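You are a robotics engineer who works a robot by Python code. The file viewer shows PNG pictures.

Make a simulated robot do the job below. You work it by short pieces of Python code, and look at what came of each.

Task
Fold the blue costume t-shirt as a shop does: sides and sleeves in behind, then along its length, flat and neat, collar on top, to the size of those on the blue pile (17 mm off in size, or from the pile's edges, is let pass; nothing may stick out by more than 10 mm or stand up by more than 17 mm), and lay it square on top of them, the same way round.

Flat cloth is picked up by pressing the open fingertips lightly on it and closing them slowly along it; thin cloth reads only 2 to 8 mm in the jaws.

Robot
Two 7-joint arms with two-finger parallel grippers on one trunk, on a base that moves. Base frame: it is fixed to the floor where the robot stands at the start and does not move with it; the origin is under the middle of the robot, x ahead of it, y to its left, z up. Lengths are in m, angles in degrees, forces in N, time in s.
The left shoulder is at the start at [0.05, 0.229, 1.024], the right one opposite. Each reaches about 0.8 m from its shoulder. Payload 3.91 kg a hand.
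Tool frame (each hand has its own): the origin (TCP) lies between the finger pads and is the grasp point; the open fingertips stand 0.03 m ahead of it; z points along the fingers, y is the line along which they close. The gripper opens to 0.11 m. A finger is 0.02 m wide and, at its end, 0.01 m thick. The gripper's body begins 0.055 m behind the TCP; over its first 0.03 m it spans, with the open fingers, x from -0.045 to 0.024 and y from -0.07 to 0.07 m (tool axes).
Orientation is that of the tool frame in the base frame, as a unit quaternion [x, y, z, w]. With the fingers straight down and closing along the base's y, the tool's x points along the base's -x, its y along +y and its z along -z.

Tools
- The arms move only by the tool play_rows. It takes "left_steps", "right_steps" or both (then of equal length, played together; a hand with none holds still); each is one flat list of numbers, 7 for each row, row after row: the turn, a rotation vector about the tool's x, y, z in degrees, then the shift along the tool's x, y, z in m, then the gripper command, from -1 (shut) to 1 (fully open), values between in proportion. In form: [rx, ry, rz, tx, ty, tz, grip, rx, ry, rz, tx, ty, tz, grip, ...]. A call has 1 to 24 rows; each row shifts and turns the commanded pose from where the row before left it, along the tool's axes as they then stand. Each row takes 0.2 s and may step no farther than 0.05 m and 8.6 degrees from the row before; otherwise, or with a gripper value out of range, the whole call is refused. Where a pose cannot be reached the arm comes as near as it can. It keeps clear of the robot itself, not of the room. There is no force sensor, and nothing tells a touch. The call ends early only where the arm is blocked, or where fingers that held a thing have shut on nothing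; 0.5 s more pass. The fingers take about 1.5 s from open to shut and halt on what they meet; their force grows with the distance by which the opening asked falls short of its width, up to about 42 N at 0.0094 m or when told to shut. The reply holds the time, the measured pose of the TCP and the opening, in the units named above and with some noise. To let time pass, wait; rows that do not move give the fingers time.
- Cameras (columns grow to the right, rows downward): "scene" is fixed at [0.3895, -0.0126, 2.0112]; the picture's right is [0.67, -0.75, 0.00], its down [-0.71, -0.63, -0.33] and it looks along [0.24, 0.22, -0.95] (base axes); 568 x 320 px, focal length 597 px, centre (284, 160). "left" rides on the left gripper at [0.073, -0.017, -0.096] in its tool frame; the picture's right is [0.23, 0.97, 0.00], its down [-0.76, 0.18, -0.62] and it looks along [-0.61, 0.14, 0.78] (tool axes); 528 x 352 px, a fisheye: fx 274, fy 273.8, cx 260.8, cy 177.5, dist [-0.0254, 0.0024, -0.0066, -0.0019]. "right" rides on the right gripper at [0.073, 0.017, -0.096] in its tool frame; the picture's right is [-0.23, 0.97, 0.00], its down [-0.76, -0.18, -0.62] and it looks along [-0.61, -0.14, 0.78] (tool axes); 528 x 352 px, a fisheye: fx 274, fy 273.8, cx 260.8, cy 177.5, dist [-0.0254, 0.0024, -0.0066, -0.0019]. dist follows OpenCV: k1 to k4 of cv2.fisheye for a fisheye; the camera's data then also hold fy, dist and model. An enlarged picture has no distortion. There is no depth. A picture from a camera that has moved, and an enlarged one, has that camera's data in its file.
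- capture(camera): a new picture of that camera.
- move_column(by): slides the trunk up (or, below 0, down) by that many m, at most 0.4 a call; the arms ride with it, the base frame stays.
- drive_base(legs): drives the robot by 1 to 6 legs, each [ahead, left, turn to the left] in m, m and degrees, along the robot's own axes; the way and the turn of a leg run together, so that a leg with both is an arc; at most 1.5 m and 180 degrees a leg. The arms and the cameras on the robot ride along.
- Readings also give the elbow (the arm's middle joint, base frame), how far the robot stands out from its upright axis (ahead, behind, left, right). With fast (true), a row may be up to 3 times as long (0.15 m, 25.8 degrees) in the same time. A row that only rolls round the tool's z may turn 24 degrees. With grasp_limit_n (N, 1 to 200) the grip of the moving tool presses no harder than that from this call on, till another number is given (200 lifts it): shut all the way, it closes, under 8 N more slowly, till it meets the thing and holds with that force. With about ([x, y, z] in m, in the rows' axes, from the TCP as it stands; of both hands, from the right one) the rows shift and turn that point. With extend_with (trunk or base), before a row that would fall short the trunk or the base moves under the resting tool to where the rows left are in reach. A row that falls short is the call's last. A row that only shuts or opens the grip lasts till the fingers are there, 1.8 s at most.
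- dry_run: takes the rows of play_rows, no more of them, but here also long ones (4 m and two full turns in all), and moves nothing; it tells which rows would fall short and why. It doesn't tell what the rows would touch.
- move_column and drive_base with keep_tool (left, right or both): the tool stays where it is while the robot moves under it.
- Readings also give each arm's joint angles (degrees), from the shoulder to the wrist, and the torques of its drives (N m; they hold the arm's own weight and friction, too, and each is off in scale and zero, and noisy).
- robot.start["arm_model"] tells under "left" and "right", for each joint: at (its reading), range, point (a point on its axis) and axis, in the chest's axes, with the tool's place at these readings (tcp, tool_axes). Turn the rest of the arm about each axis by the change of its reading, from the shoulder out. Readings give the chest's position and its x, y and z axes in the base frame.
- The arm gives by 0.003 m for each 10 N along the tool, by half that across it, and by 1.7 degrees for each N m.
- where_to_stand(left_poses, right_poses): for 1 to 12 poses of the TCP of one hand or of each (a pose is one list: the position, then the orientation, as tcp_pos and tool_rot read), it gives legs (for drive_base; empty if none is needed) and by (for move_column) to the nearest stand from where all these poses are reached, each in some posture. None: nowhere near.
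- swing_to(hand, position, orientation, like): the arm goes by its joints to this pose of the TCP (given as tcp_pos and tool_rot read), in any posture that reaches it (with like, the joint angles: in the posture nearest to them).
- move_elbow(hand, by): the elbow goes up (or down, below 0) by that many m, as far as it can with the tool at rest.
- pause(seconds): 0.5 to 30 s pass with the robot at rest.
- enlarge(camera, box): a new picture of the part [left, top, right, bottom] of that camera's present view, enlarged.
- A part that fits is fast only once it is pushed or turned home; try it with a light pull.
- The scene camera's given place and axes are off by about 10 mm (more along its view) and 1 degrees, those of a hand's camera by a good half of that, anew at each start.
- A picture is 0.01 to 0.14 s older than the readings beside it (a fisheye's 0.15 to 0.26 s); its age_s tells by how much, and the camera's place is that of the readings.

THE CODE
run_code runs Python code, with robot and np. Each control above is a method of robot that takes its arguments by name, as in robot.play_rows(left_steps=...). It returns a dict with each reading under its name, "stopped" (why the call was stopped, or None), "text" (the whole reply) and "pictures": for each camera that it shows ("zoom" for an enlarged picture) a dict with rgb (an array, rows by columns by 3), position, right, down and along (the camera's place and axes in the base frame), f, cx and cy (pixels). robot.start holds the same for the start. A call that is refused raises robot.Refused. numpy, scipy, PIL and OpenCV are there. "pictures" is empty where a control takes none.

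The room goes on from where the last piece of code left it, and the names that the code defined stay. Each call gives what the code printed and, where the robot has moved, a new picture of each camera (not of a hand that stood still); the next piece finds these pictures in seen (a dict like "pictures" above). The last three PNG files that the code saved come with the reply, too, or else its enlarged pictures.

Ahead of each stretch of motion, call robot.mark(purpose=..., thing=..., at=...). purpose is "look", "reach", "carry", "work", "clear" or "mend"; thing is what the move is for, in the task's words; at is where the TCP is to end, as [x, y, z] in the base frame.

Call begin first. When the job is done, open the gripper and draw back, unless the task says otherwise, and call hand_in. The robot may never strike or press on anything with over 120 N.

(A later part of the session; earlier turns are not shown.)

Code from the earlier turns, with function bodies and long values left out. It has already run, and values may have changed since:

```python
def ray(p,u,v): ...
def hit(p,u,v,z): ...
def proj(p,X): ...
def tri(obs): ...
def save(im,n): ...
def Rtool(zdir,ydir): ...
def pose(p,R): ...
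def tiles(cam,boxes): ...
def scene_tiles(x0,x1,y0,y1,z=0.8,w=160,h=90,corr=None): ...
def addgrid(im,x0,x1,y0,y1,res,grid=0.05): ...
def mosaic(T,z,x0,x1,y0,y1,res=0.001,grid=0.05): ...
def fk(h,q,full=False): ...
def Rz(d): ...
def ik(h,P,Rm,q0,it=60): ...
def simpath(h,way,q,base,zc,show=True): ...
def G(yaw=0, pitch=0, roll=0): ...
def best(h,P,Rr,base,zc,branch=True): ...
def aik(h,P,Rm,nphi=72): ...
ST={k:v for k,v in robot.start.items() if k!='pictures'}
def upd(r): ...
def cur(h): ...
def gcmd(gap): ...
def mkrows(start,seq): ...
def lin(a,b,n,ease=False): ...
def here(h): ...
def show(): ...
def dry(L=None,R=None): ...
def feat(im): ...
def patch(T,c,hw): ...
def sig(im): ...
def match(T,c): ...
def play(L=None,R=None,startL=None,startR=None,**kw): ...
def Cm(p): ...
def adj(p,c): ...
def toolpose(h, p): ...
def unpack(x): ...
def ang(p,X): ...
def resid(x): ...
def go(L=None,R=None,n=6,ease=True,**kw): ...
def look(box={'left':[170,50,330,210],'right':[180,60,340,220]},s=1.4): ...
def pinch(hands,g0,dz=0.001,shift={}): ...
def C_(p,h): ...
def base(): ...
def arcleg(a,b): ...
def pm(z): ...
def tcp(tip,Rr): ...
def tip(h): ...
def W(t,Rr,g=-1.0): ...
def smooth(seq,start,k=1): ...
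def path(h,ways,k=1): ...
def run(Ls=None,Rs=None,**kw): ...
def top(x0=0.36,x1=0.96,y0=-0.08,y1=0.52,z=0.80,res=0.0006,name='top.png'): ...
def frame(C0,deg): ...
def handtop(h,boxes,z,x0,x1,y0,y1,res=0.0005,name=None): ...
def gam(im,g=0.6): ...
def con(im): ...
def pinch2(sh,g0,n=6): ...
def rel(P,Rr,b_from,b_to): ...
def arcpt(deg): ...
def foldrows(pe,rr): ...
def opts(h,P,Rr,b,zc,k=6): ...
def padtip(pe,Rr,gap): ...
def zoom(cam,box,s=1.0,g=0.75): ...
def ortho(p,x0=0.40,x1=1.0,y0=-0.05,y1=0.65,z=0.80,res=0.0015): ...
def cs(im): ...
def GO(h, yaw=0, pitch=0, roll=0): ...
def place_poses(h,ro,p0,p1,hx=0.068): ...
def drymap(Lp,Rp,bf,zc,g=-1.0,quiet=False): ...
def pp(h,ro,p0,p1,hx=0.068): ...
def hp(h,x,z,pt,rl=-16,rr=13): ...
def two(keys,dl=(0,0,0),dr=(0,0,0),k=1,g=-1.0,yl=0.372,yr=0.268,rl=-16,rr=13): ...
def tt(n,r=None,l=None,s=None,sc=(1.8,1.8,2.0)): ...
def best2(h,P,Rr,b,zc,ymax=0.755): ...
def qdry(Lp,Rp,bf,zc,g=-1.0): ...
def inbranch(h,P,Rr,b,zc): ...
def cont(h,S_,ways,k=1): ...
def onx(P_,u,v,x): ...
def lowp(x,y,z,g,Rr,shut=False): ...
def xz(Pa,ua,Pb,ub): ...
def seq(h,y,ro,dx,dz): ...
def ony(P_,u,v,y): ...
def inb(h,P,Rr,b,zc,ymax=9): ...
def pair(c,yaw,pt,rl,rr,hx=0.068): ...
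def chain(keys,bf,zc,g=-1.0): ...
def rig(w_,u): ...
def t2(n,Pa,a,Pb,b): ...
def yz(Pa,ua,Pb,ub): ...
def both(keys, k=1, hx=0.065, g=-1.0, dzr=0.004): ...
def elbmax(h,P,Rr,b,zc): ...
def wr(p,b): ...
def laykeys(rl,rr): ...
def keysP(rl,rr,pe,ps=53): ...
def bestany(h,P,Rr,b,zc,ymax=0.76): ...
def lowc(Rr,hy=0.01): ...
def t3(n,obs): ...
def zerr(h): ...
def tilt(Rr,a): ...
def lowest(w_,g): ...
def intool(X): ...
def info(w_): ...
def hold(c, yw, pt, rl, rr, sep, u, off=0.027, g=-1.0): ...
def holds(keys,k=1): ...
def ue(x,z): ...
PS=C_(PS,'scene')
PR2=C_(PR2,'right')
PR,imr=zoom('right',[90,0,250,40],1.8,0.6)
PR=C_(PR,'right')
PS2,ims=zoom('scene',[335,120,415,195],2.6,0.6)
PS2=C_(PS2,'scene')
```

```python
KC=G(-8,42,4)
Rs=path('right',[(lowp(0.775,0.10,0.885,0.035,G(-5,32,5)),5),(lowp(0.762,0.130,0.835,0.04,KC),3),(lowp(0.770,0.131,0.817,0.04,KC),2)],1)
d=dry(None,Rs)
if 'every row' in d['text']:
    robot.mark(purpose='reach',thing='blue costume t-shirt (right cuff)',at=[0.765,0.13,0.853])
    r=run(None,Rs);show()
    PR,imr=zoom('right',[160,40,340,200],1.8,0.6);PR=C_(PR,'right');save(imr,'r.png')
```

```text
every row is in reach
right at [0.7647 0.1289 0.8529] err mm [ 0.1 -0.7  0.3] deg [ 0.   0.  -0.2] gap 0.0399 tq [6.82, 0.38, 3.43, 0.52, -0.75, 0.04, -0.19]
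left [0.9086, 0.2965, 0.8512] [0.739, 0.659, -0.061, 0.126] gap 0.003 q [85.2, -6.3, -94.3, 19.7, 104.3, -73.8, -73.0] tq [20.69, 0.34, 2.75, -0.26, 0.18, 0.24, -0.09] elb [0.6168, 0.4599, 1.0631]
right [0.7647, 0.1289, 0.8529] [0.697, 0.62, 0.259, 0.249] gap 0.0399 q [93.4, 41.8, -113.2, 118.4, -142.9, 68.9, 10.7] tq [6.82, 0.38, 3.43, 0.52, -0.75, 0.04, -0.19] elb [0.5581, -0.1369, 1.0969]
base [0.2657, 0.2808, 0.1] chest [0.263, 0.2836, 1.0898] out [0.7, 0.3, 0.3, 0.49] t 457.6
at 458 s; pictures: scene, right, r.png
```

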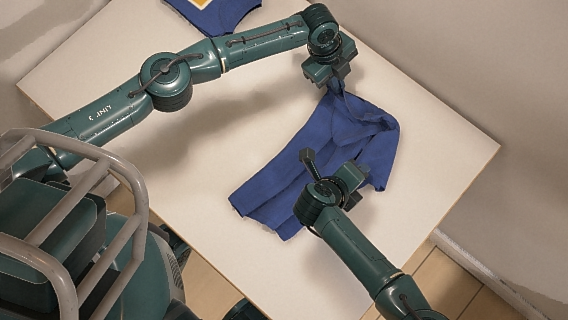

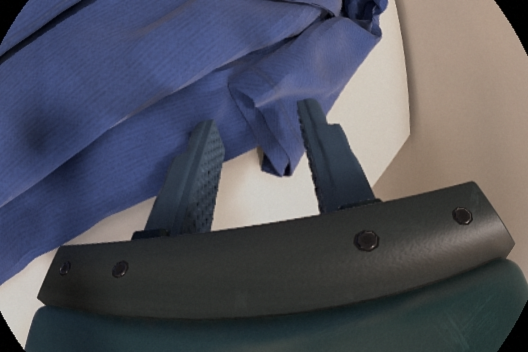

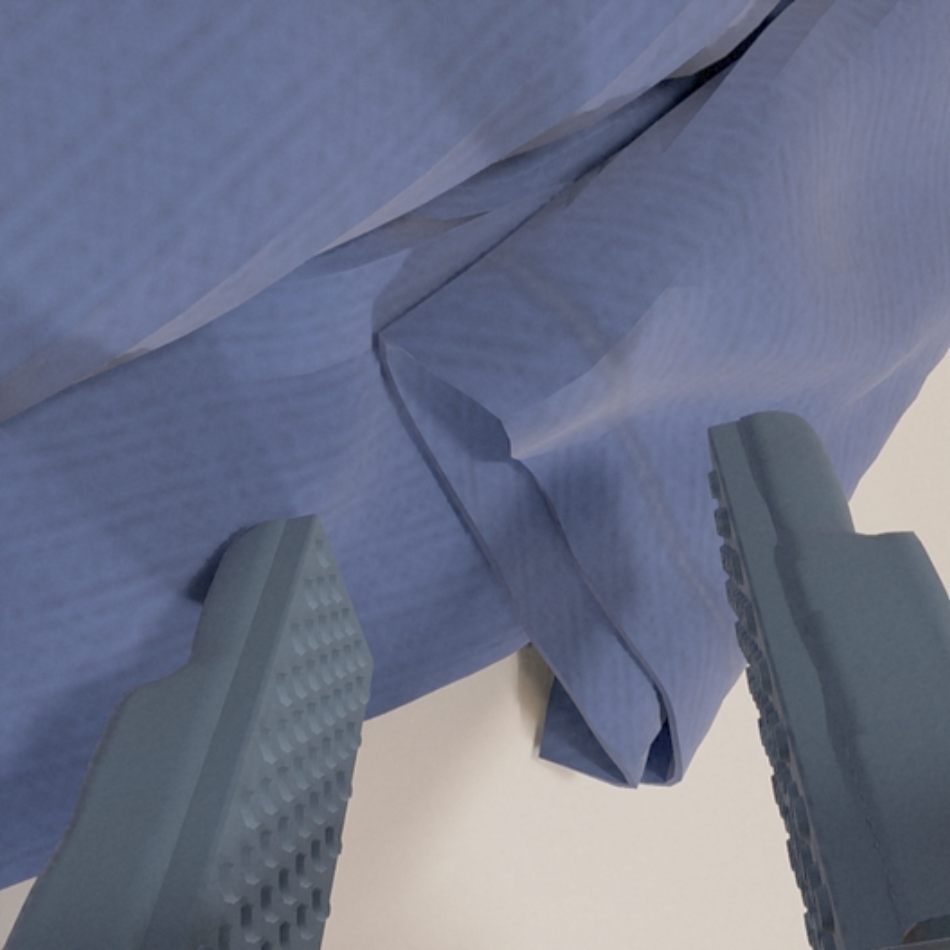

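```python
t3('cuff top',[(PR,(378,337),1.8),(PS2,(465,556),2.6)])
t3('upper kink',[(PR,(512,458),1.8),(PS2,(597,590),2.6)])
t3('upper kink b',[(PR,(500,420),1.8),(PS2,(560,580),2.6)])
t3('lower edge',[(PR,(470,530),1.8),(PS2,(560,625),2.6)])
t3('lower edge2',[(PR,(528,640),1.8),(PS2,(665,702),2.6)])
t3('corner under',[(PR,(541,757),1.8),(PS2,(740,792),2.6)])
t3('fold',[(PR,(636,786),1.8),(PS2,(778,768),2.6)])
for z in (0.806,0.81,0.815,0.82): print(hit(PR,470/1.8,530/1.8,z).round(4),hit(PR,512/1.8,458/1.8,z).round(4))
```

```text
cuff top [0.7857 0.15   0.8142] [array([-2.4,  3. ]), array([ 0.3, -1.5])]
upper kink [0.7982 0.1276 0.8106] [array([-2.3,  2.7]), array([ 0.4, -1.6])]
upper kink b [0.7948 0.1341 0.8146] [array([-5.7,  7.1]), array([ 0.8, -3.8])]
lower edge [0.7854 0.1273 0.8178] [array([-0.8,  0.7]), array([ 0.1, -0.5])]
lower edge2 [0.7906 0.1043 0.8092] [array([-4.2,  3.8]), array([ 1. , -2.6])]
corner under [0.7883 0.0832 0.8035] [array([-4.4,  3.5]), array([ 1.3, -2.7])]
fold [0.7921 0.0799 0.8181] [array([-5.2,  4.6]), array([ 1.4, -3.3])]
[0.7923 0.1209 0.806 ] [0.802  0.1255 0.806 ]
[0.79   0.1231 0.81  ] [0.7994 0.1275 0.81  ]
[0.7872 0.1258 0.815 ] [0.7962 0.1301 0.815 ]
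[0.7844 0.1286 0.82  ] [0.793  0.1326 0.82  ]
at 458 s; pictures: none, as the robot has not moved
```

```python
KC2=G(-3,14,2)
Rs=path('right',[(lowp(0.774,0.132,0.8135,0.04,G(-5,24,3)),3),(lowp(0.783,0.132,0.8100,0.038,KC2),3),(lowp(0.787,0.132,0.8095,0.036,G(-3,8,2)),2)],0)
r=run(None,Rs);print(zerr('right'))
PR,imr=zoom('right',[160,40,340,200],1.8,0.6);PR=C_(PR,'right');save(imr,'r.png')
```

```text
right at [0.8003 0.1295 0.8425] err mm [-0.3 -0.7  0.8] deg [-0.3 -0.  -0.3] gap 0.0361 tq [8.98, 0.14, 4.0, -0.55, 0.07, -0.19, -0.24]
[-0.3 -0.7  0.8]
at 460 s; pictures: scene, right, r.png
```

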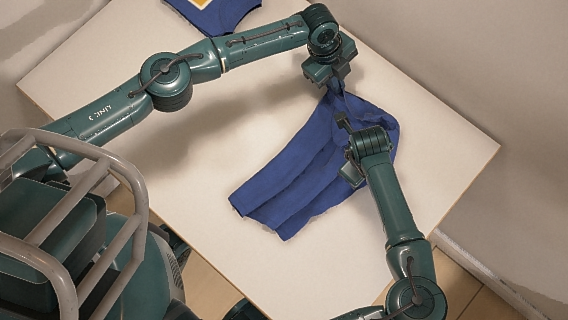

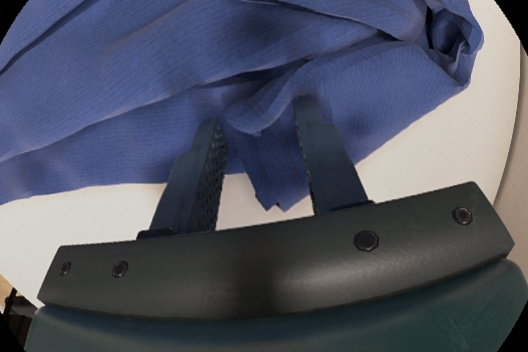

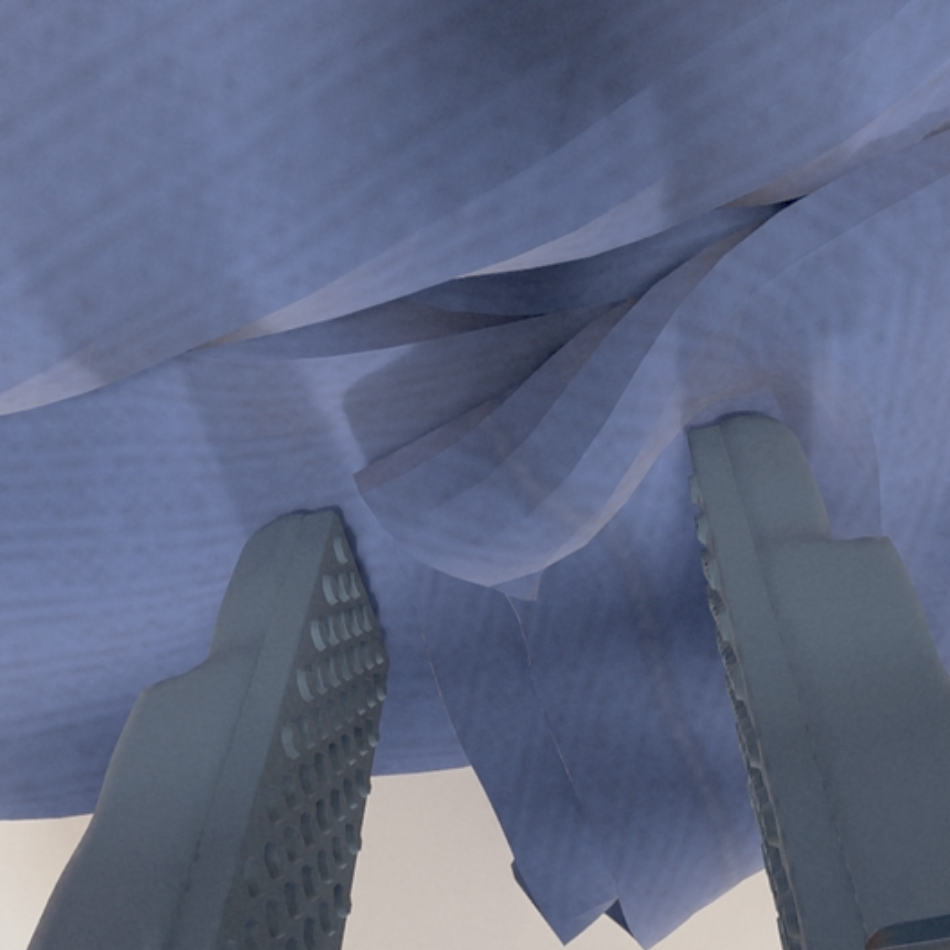

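```python
KC3=G(-3,6,2)
Rs=path('right',[(lowp(0.789,0.133,0.8105,0.013,KC3),5),(lowp(0.790,0.133,0.8108,0.003,KC3,True),2)],0)
r=run(None,Rs);print(ST['right_finger_gap'])
robot.mark(purpose='mend',thing='blue costume t-shirt (turn the right sleeve out)',at=[0.80,0.09,0.90])
Rs=path('right',[(W((0.797,0.125,0.845),G(-3,6,8)),2),(W((0.812,0.09,0.885),G(-3,6,20)),3)],1)
r=run(None,Rs);print(ST['right_finger_gap'])
PR,imr=zoom('right',[100,0,400,220],1.8,0.6);PR=C_(PR,'right');save(imr,'r.png')
T=top(0.52,1.02,-0.05,0.45,0.80,0.0005)
```

```text
right at [0.7881 0.1315 0.8411] err mm [-0.2 -0.5  0.3] deg [ 0.  -0.2 -0.1] gap 0.0023 tq [9.43, 0.35, 3.7, -0.66, 0.13, -0.09, -0.13]
0.0023
right at [0.8087 0.0787 0.9136] err mm [ 0.2 -1.2  0.6] deg [-0.   0.  -0.1] gap 0.0023 tq [8.91, 0.16, 4.42, -0.34, 0.4, -0.22, -0.24]
0.0023
at 463 s; pictures: scene, right, r.png, top.png
```

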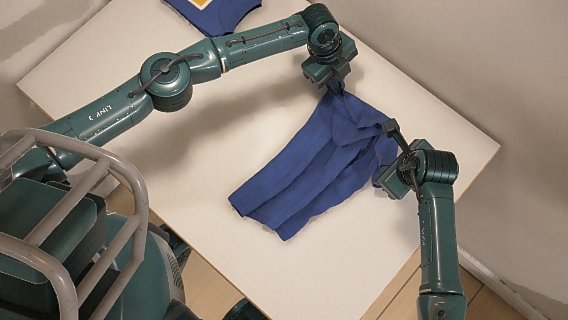

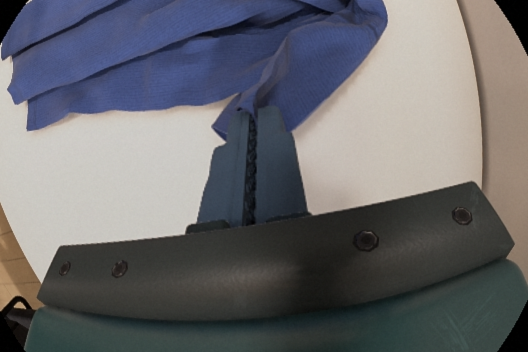

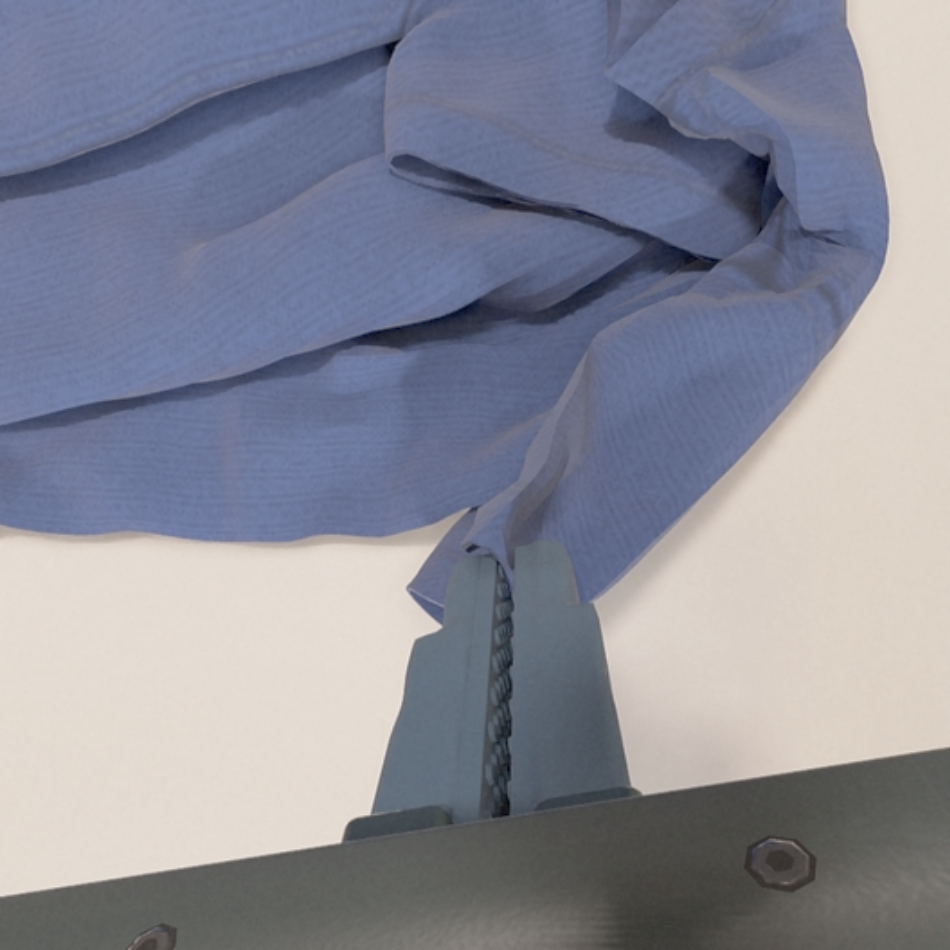

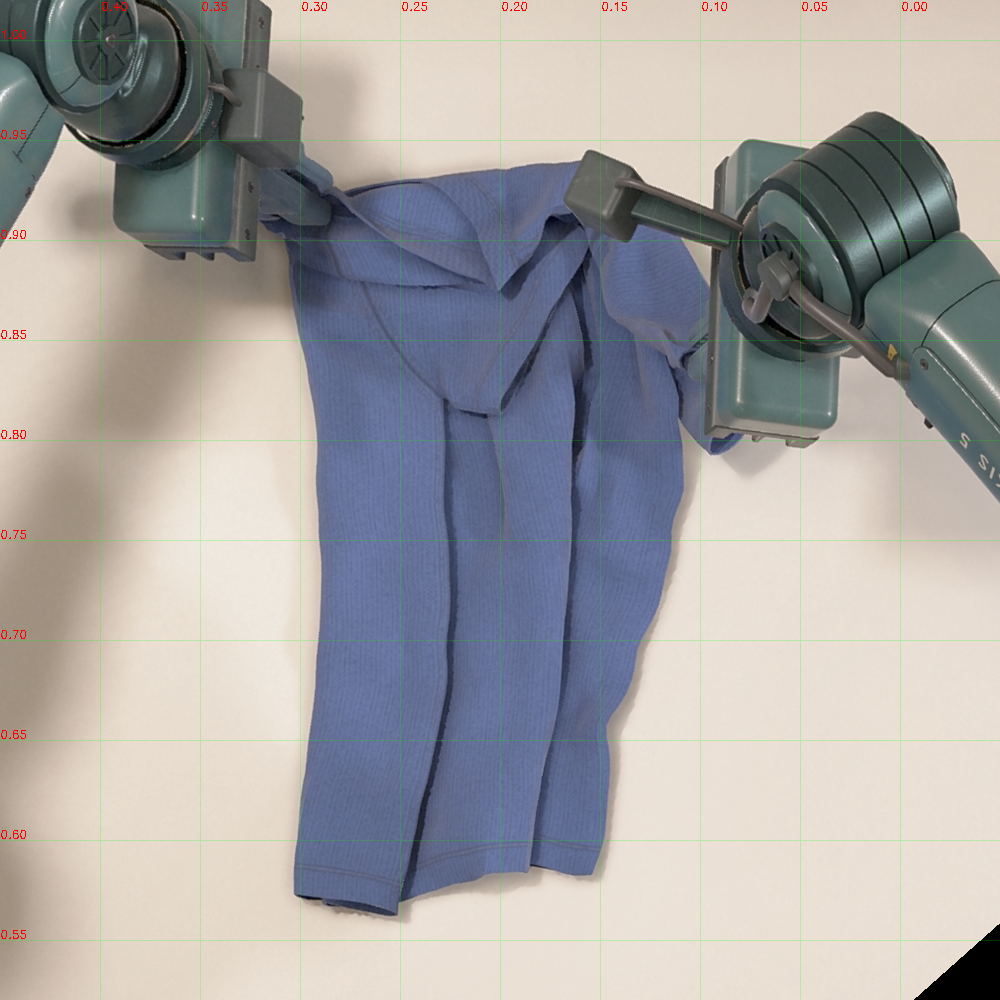

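```python
def hh(keys,k=1,rl=-13,rr=35):
    return path('left',[(W(a,G(0,pt,rl)),n) for a,b_,pt,n in keys],k),path('right',[(W(b_,G(0,pt,rr)),n) for a,b_,pt,n in keys],k)
keys=[((0.885,0.305,0.90),(0.845,0.03,0.895),8,4),((0.82,0.33,1.02),(0.81,0.03,0.94),10,4),((0.73,0.345,1.15),(0.73,0.038,1.062),12,5),((0.63,0.345,1.265),(0.63,0.036,1.177),14,5)]
Ls,Rs=hh(keys)
print([round(np.linalg.norm(a[0]+a[1].apply([0,0,.025])-b_[0]-b_[1].apply([0,0,.028])),3) for a,b_ in zip(Ls,Rs)])
d=dry(Ls,Rs)
if 'every row' in d['text']:
    robot.mark(purpose='mend',thing='blue costume t-shirt (hang the pleat out)',at=[0.625,0.35,1.29])
    r=run(Ls,Rs);show()
    PR,imr=zoom('right',[0,0,528,352],1.8,0.6);PR=C_(PR,'right');save(imr,'r.png')
    PL,iml=zoom('left',[60,0,340,250],1.8,0.6); save(iml,'l.png');PL=C_(PL,'left')
    PS,ims=zoom('scene',[120,20,400,260],2.6,0.6);PS=C_(PS,'scene');save(ims,'s.png')
```

```text
[np.float64(0.239), np.float64(0.25), np.float64(0.264), np.float64(0.277), np.float64(0.287), np.float64(0.294), np.float64(0.303), np.float64(0.311), np.float64(0.315), np.float64(0.317), np.float64(0.319), np.float64(0.321), np.float64(0.322), np.float64(0.323), np.float64(0.323), np.float64(0.324), np.float64(0.324), np.float64(0.324)]
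every row is in reach
left at [0.6228 0.351  1.2933] err mm [-0.1 -0.7 -0.1] deg [ 0.  -0.  -0.2] gap 0.003 tq [11.54, 1.12, 4.79, -2.9, -0.25, -0.59, -0.04]
right at [0.6229 0.0195 1.2009] err mm [-1.2  0.7  0.1] deg [ 0.3 -0.4 -0.1] gap 0.0023 tq [4.58, -4.01, 2.51, -1.99, -0.2, 0.1, -0.24]
left [0.6228, 0.351, 1.2933] [0.708, 0.686, 0.006, 0.165] gap 0.003 q [138.7, 26.1, -80.3, 83.7, 126.5, -103.9, -20.8] tq [11.54, 1.12, 4.79, -2.9, -0.25, -0.59, -0.04] elb [0.499, 0.632, 1.3079]
right [0.6229, 0.0195, 1.2009] [0.643, 0.695, 0.297, -0.128] gap 0.0023 q [120.7, 72.0, -73.9, 105.1, -48.3, 94.9, -44.0] tq [4.58, -4.01, 2.51, -1.99, -0.2, 0.1, -0.24] elb [0.4099, -0.234, 1.1528]
base [0.2658, 0.2808, 0.1] chest [0.2634, 0.2836, 1.0897] out [0.41, 0.3, 0.42, 0.58] t 467.1
at 469 s; pictures: scene, right, left, r.png, l.png, s.png
```

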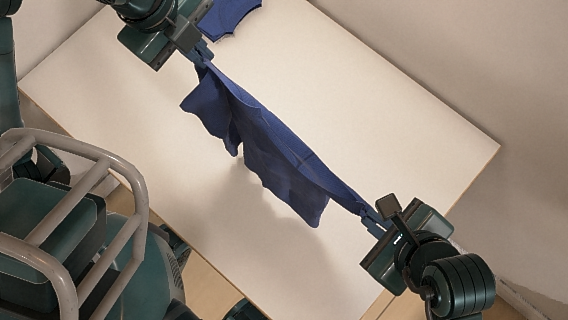

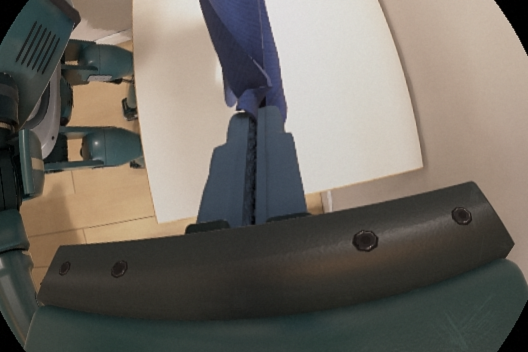

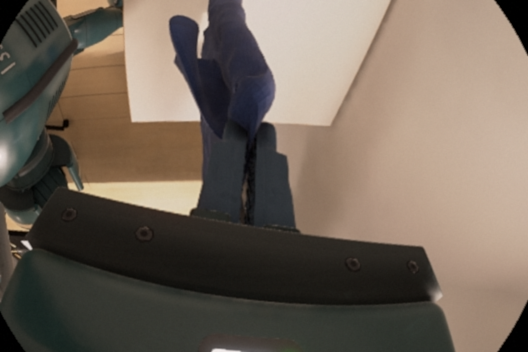

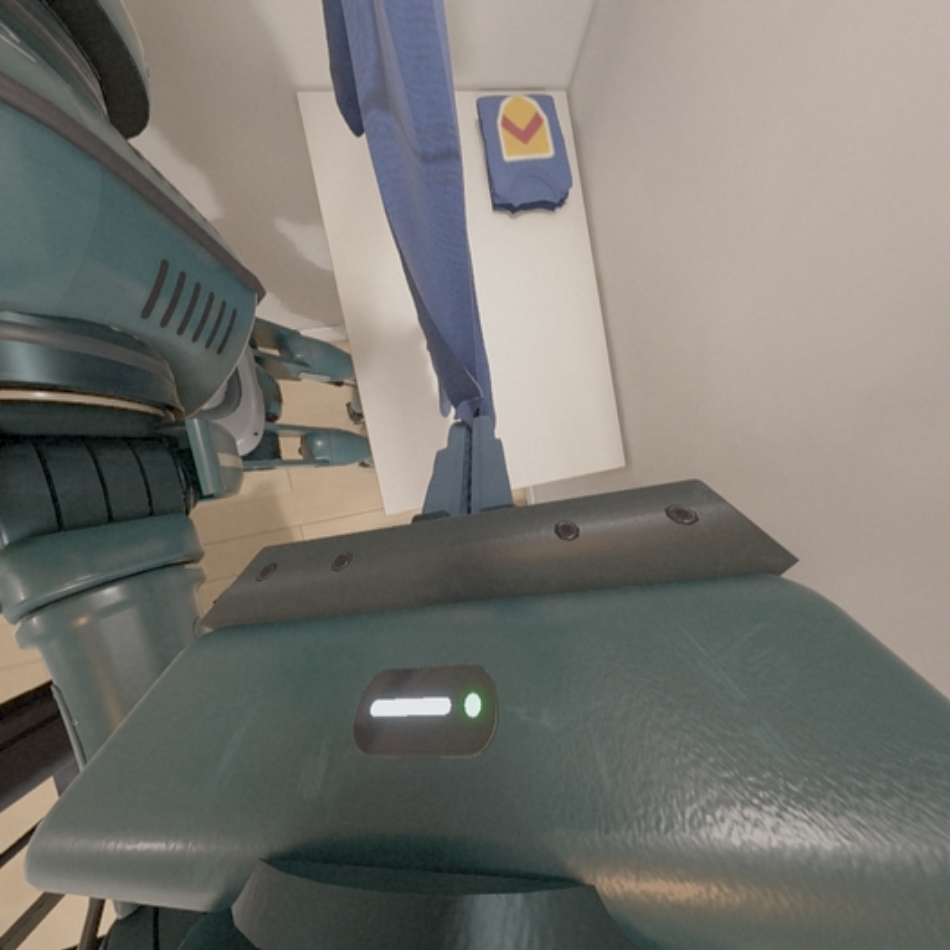

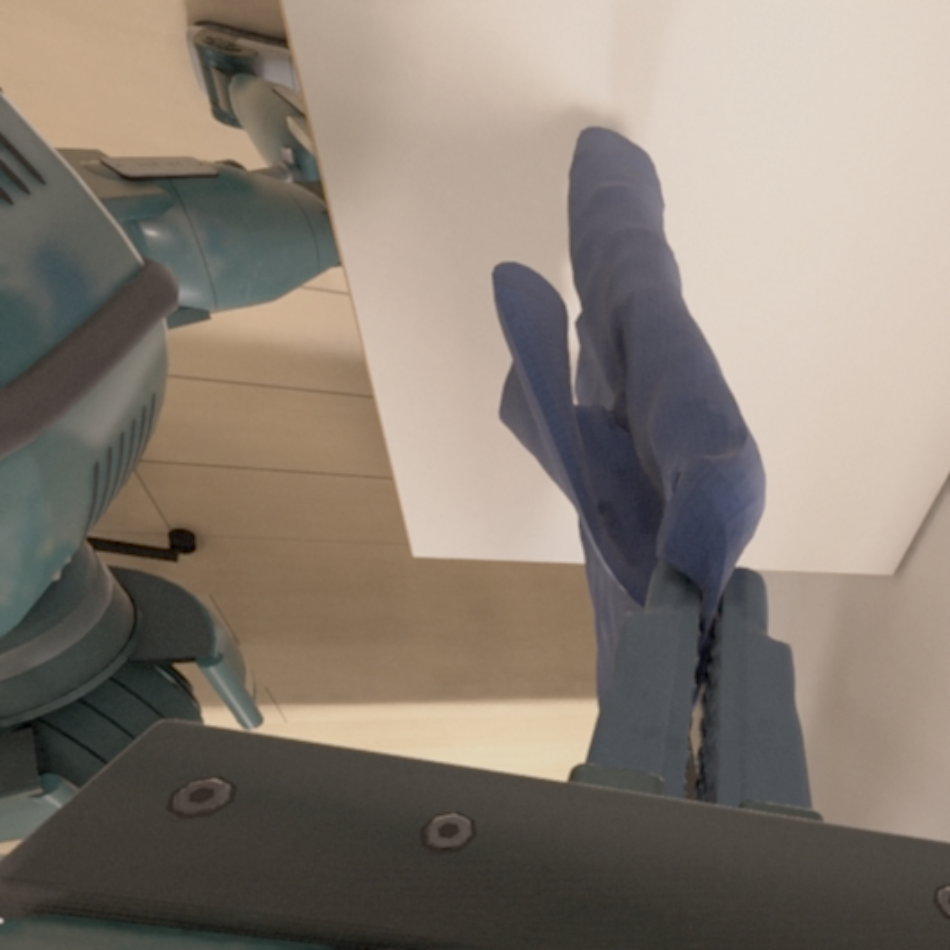

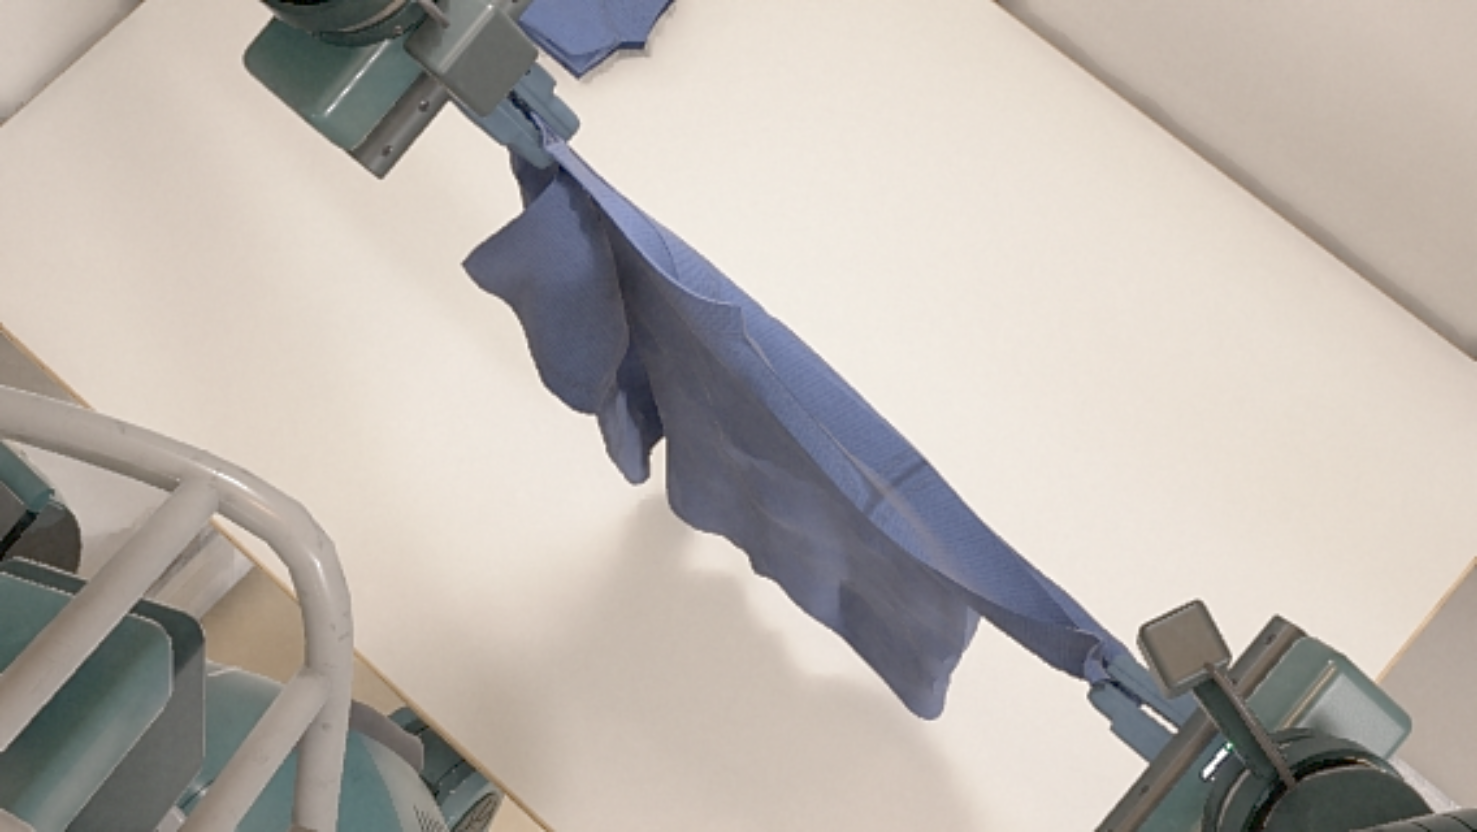

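```python
t3('sleeve a',[(PL,(500,268),1.8),(PS,(465,265),2.6)])
t3('sleeve b',[(PL,(500,412),1.8),(PS,(590,412),2.6)])
t3('sleeve a/b',[(PL,(500,412),1.8),(PS,(465,265),2.6)])
t3('sleeve b/a',[(PL,(500,268),1.8),(PS,(585,410),2.6)])
t3('hem left',[(PL,(595,128),1.8),(PS,(640,482),2.6)])
print(hit(PS,935/2.6,718/2.6,0.85),hit(PS,640/2.6,482/2.6,0.85),hit(PS,680/2.6,515/2.6,0.85))
```

```text
sleeve a [0.5856 0.3718 1.1717] [array([8.7, 4.9]), array([-3.3,  1.7])]
sleeve b [0.5808 0.3011 1.1204] [array([8.7, 3.8]), array([-4.5,  2.7])]
sleeve a/b [0.5814 0.3536 1.2089] [array([-0.4, -0.1]), array([ 0.1, -0.1])]
sleeve b/a [0.5868 0.3276 1.0586] [array([16.6,  9.8]), array([-9. ,  4.6])]
hem left [0.6282 0.3426 0.8471] [array([3.1, 2. ]), array([-2. ,  1.3])]
[0.63897518 0.11940015 0.85      ] [0.63114636 0.34093132 0.85      ] [0.63179308 0.30944956 0.85      ]
at 469 s; pictures: none, as the robot has not moved
```

```python
robot.mark(purpose='mend',thing='blue costume t-shirt (lay it face down, flat)',at=[0.62,0.35,1.07])
r=upd(robot.drive_base(legs=[[-0.17,0,0]]));CMD={}
print(base(),tip('left'),tip('right'))
def LR(x,z,pt,n): return ((x,0.345,z),(x,0.036,z-0.088),pt,n)
keys=[LR(0.424,1.25,13,2),LR(0.422,1.185,11,3),LR(0.47,1.175,9,2),LR(0.54,1.115,6,4),LR(0.62,1.043,3,4)]
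Ls,Rs=hh(keys)
d=dry(Ls,Rs)
if 'every row' in d['text'] and not r['stopped']:
    r=run(Ls,Rs);show()
    PS,ims=zoom('scene',[120,60,400,300],2.6,0.6);PS=C_(PS,'scene');save(ims,'s.png')
```

```text
[0.0994     0.2831     0.17188682] [0.46585248 0.34383181 1.2653371 ] [0.4652792  0.03627325 1.17803704]
every row is in reach
left at [0.6161 0.3507 1.0723] err mm [-2.4 -1.   0.1] deg [-0.4 -0.2  0. ] gap 0.003 tq [18.45, 2.04, 6.62, -1.56, -0.23, -0.36, 0.04]
right at [0.618  0.0198 0.9809] err mm [-0.7  1.   1.4] deg [ 0.4 -0.2  0. ] gap 0.0023 tq [7.48, 1.71, 3.79, -0.54, -0.26, -0.08, -0.17]
left [0.6161, 0.3507, 1.0723] [0.704, 0.7, -0.063, 0.102] gap 0.003 q [111.6, 24.2, -92.5, 77.3, 113.4, -87.7, -35.8] tq [18.45, 2.04, 6.62, -1.56, -0.23, -0.36, 0.04] elb [0.4189, 0.622, 1.1959]
right [0.618, 0.0198, 0.9809] [0.667, 0.679, 0.234, -0.196] gap 0.0023 q [94.5, 58.2, -88.4, 82.9, -57.2, 78.2, -67.8] tq [7.48, 1.71, 3.79, -0.54, -0.26, -0.08, -0.17] elb [0.33, -0.1981, 1.1051]
base [0.1014, 0.2841, 0.2] chest [0.099, 0.2831, 1.09] out [0.57, 0.3, 0.4, 0.54] t 475.4
at 476 s; pictures: scene, right, left, s.png
```

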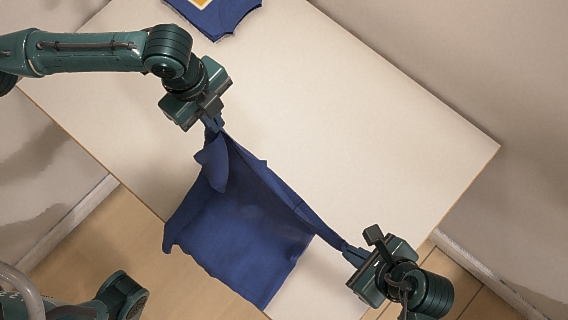

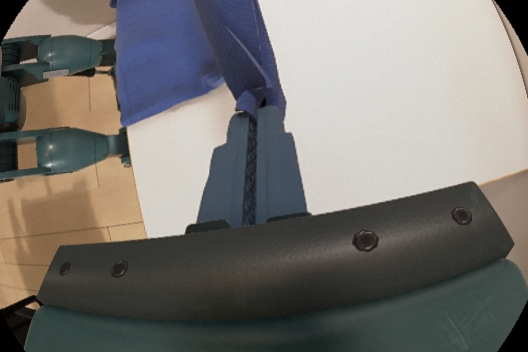

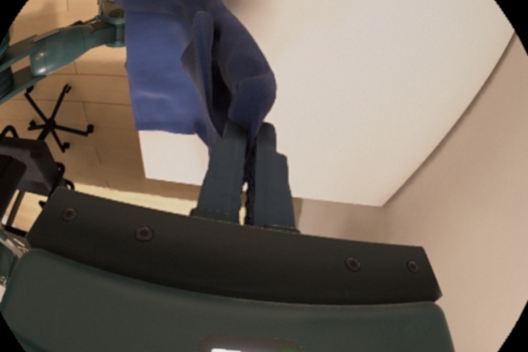

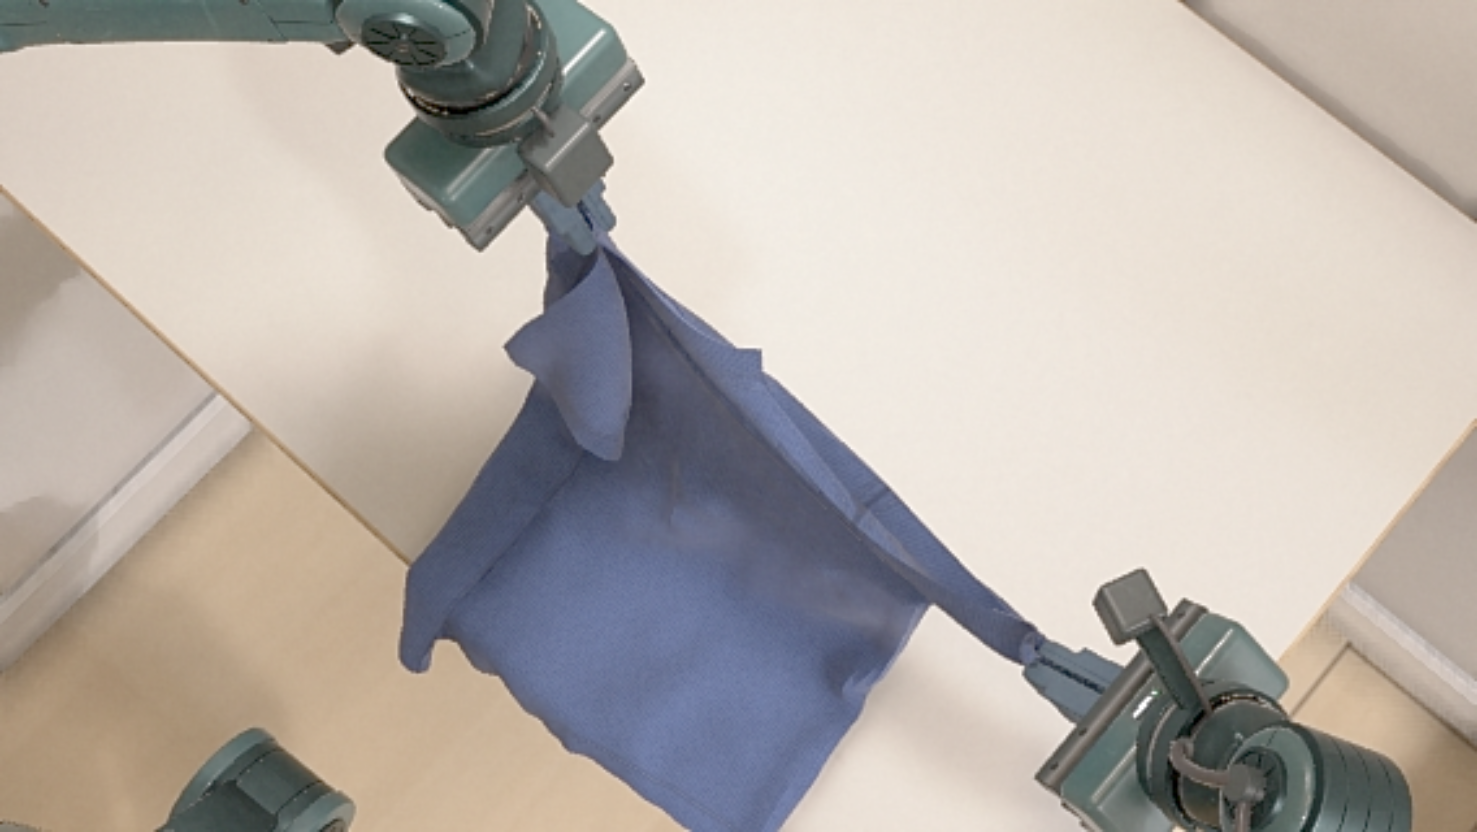

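```python
robot.mark(purpose='mend',thing='blue costume t-shirt (lay it face down, flat)',at=[0.88,0.35,0.85])
r=upd(robot.drive_base(legs=[[0.17,0,0]],keep_tool='both'));CMD={}
print(base(),tip('left'),tip('right'))
keys=[((0.705,0.345,0.968),(0.705,0.036,0.88),0,4),((0.78,0.345,0.902),(0.772,0.035,0.832),-4,4),((0.845,0.345,0.85),(0.795,0.034,0.82),-4,4),((0.885,0.345,0.823),(0.803,0.033,0.818),0,3)]
Ls,Rs=hh(keys)
print([round(np.linalg.norm(a[0]+a[1].apply([0,0,.025])-b_[0]-b_[1].apply([0,0,.028])),3) for a,b_ in zip(Ls,Rs)])
d=dry(Ls,Rs)
if 'every row' in d['text'] and not r['stopped']:
    r=run(Ls,Rs);show()
    T=top(0.42,0.98,-0.08,0.48,0.80,0.00056)
    PR,imr=zoom('right',[0,0,528,352],1.8,0.6);PR=C_(PR,'right');save(imr,'r.png')
```

```text
[0.2676     0.2835     0.17188682] [0.61718197 0.34446831 1.04273109] [0.6178616  0.03709206 0.95529959]
[np.float64(0.323), np.float64(0.324), np.float64(0.324), np.float64(0.324), np.float64(0.323), np.float64(0.322), np.float64(0.322), np.float64(0.321), np.float64(0.319), np.float64(0.319), np.float64(0.318), np.float64(0.319), np.float64(0.32), np.float64(0.322), np.float64(0.325)]
every row is in reach
left at [0.8843 0.3498 0.8541] err mm [-0.7 -1.9  1.9] deg [-0.4 -0.1 -0.2] gap 0.003 tq [21.33, 2.63, 3.81, -1.22, -0.42, 0.03, 0.05]
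right at [0.8032 0.0173 0.8425] err mm [ 0.2  1.5 -0.1] deg [0.5 0.1 0. ] gap 0.0023 tq [7.98, 4.12, 3.19, -0.45, 0.11, 0.08, -0.24]
left [0.8843, 0.3498, 0.8541] [0.703, 0.701, -0.082, 0.083] gap 0.003 q [88.8, 9.1, -100.4, 43.5, 108.4, -74.5, -58.7] tq [21.33, 2.63, 3.81, -1.22, -0.42, 0.03, 0.05] elb [0.626, 0.5429, 1.0789]
right [0.8032, 0.0173, 0.8425] [0.673, 0.673, 0.215, -0.216] gap 0.0023 q [81.4, 52.5, -93.5, 72.7, -56.4, 68.7, -79.6] tq [7.98, 4.12, 3.19, -0.45, 0.11, 0.08, -0.24] elb [0.5208, -0.178, 1.0567]
base [0.2646, 0.2828, 0.4] chest [0.2679, 0.2833, 1.0894] out [0.67, 0.3, 0.33, 0.52] t 484.3
at 484 s; pictures: scene, right, left, top.png, r.png
```

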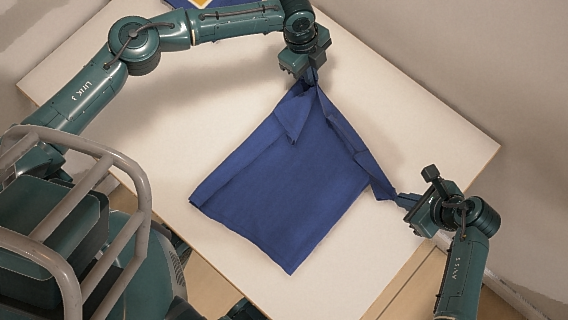

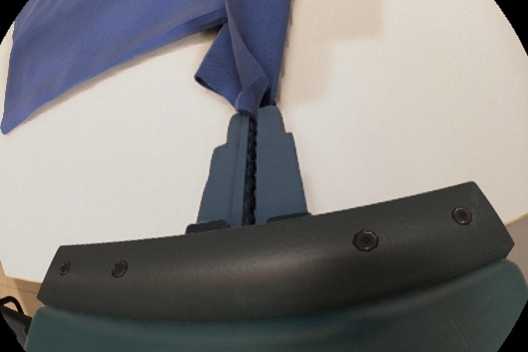

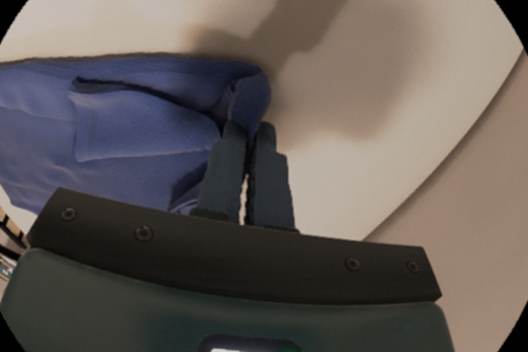

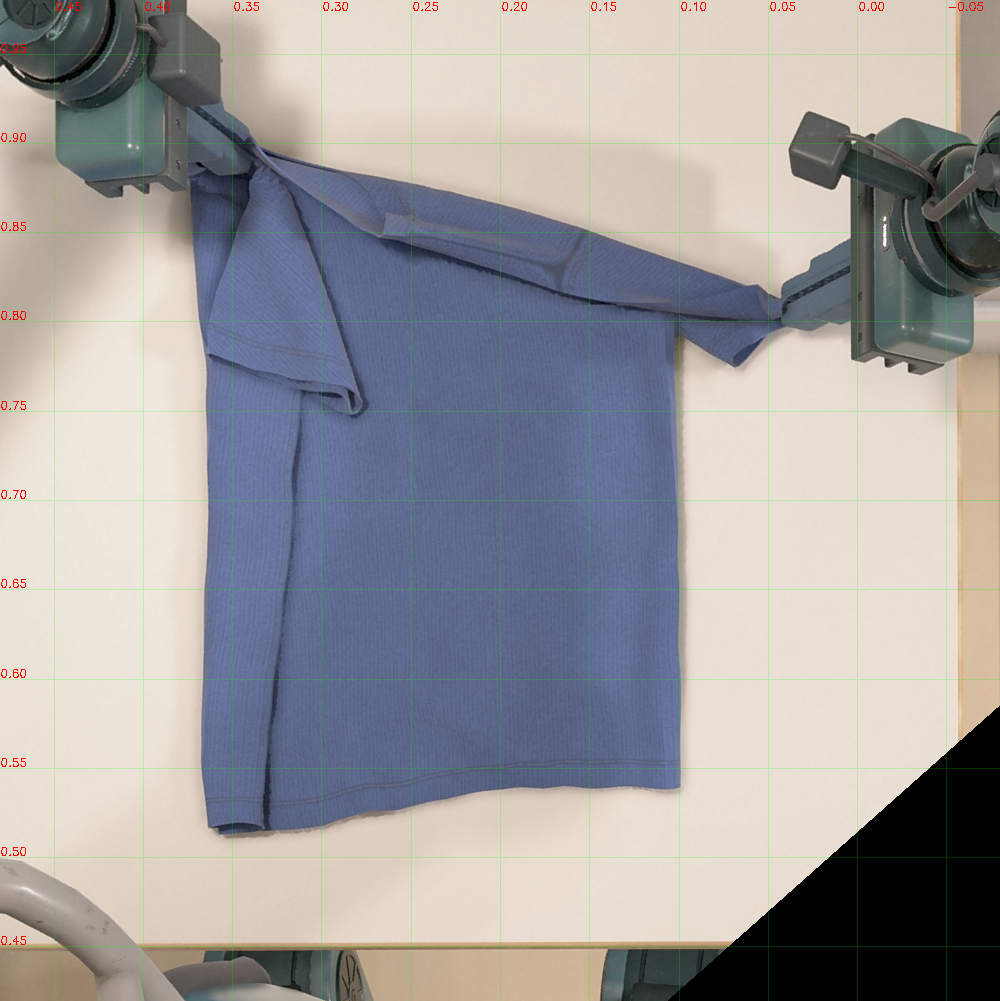

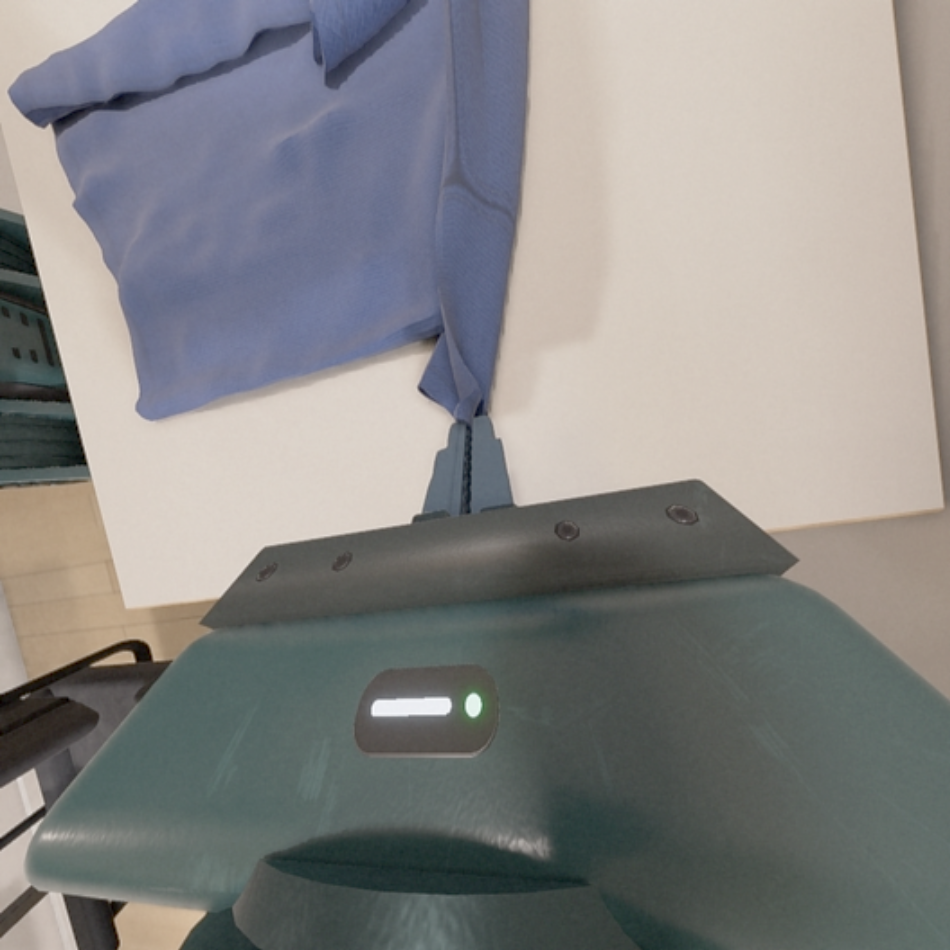

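```python
robot.mark(purpose='mend',thing='blue costume t-shirt (lay the right sleeve out)',at=[0.875,0.0,0.84])
g16=gcmd(0.016)
Rs=path('right',[(W((0.84,0.03,0.826),G(0,-12,36)),3),(W((0.868,0.025,0.817),G(0,-20,38)),3)],0)
Rs=cont('right',Rs,[(W((0.872,0.023,0.819),G(0,-18,38),g16),2),(W((0.89,0.012,0.822),G(0,-12,36),g16),2),(W((0.885,0.01,0.86),G(-8,-6,30),gcmd(0.03)),2)],0)
PK=G(-90,0,-8)
Rs2=cont('right',Rs,[(W((0.76,0.10,0.90),G(-45,0,12),0.4),6),(W((0.635,0.195,0.85),PK,1.0),6),(W((0.63,0.20,0.815),PK,1.0),2),(W((0.63,0.20,0.8035),PK,1.0),2)],1)
d=dry(None,Rs)
if 'every row' in d['text']:
    r=run(None,Rs)
    R3=Rs2[len(Rs):];d=dry(None,R3)
    if 'every row' in d['text']:
        robot.mark(purpose='mend',thing='blue costume t-shirt (draw it toward the front edge)',at=[0.555,0.20,0.833])
        r=run(None,R3);show();print(zerr('right'))
    T=top(0.45,1.01,-0.08,0.48,0.80,0.00056)
```

```text
right hand would fall short: row 5, 6 (row 5: the arm is stretched; short by 0.007 m and 2.0 degrees; another posture of the arm reaches the last pose; with extend_with the robot looks for a place from which the rows are in reach)
at 484 s; pictures: scene
```

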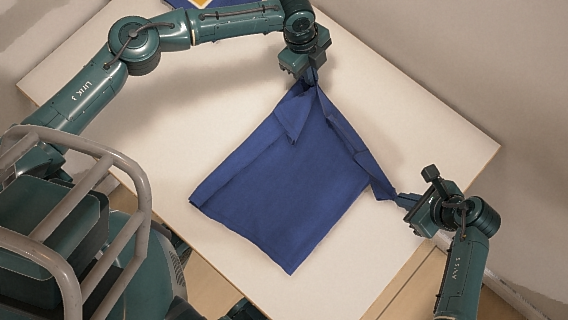

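```python
Rs=path('right',[(W((0.84,0.03,0.826),G(0,-5,33)),3),(W((0.868,0.025,0.817),G(0,-6,30)),3)],0)
Rs=cont('right',Rs,[(W((0.872,0.023,0.819),G(0,-4,30),g16),2),(W((0.89,0.012,0.822),G(0,2,28),g16),2),(W((0.885,0.01,0.86),G(-8,4,25),gcmd(0.03)),2)],0)
Rs2=cont('right',Rs,[(W((0.76,0.10,0.90),G(-45,0,10),0.4),6),(W((0.635,0.195,0.85),PK,1.0),6),(W((0.63,0.20,0.815),PK,1.0),2),(W((0.63,0.20,0.8035),PK,1.0),2)],1)
d=dry(None,Rs)
if 'every row' in d['text']:
    r=run(None,Rs)
    R3=Rs2[len(Rs):];d=dry(None,R3)
    if 'every row' in d['text']:
        robot.mark(purpose='mend',thing='blue costume t-shirt (draw it toward the front edge)',at=[0.555,0.20,0.833])
        r=run(None,R3);show();print(zerr('right'))
    T=top(0.45,1.01,-0.08,0.48,0.80,0.00056)
```

```text
every row is in reach
right at [ 0.8809 -0.0026  0.8862] err mm [-0.5 -0.3 -0.9] deg [ 0.   0.1 -0. ] gap 0.03 tq [9.99, -0.57, 3.63, -1.04, 0.67, -0.14, -0.29]
every row is in reach
right at [0.6338 0.2001 0.8343] err mm [-0.4  0.1  1.1] deg [-0.1  0.1  0. ] gap 0.1098 tq [7.0, -0.61, 3.2, -0.46, -0.07, -0.22, -0.22]
left [0.8849, 0.3516, 0.8529] [0.703, 0.702, -0.078, 0.082] gap 0.003 q [88.6, 9.0, -100.7, 43.3, 108.1, -74.3, -58.7] tq [19.92, 0.49, 5.07, -0.6, 0.22, 0.09, -0.01] elb [0.626, 0.5428, 1.0802]
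right [0.6338, 0.2001, 0.8343] [0.997, 0.0, -0.071, 0.001] gap 0.1098 q [101.1, 27.3, -115.7, 111.0, -79.1, 69.0, 78.0] tq [7.0, -0.61, 3.2, -0.46, -0.07, -0.22, -0.22] elb [0.599, -0.07, 1.1369]
base [0.2646, 0.2828, 0.4] chest [0.2679, 0.2837, 1.091] out [0.68, 0.3, 0.33, 0.42] t 491.0
[-0.4  0.1  1.1]
at 491 s; pictures: scene, right, top.png
```

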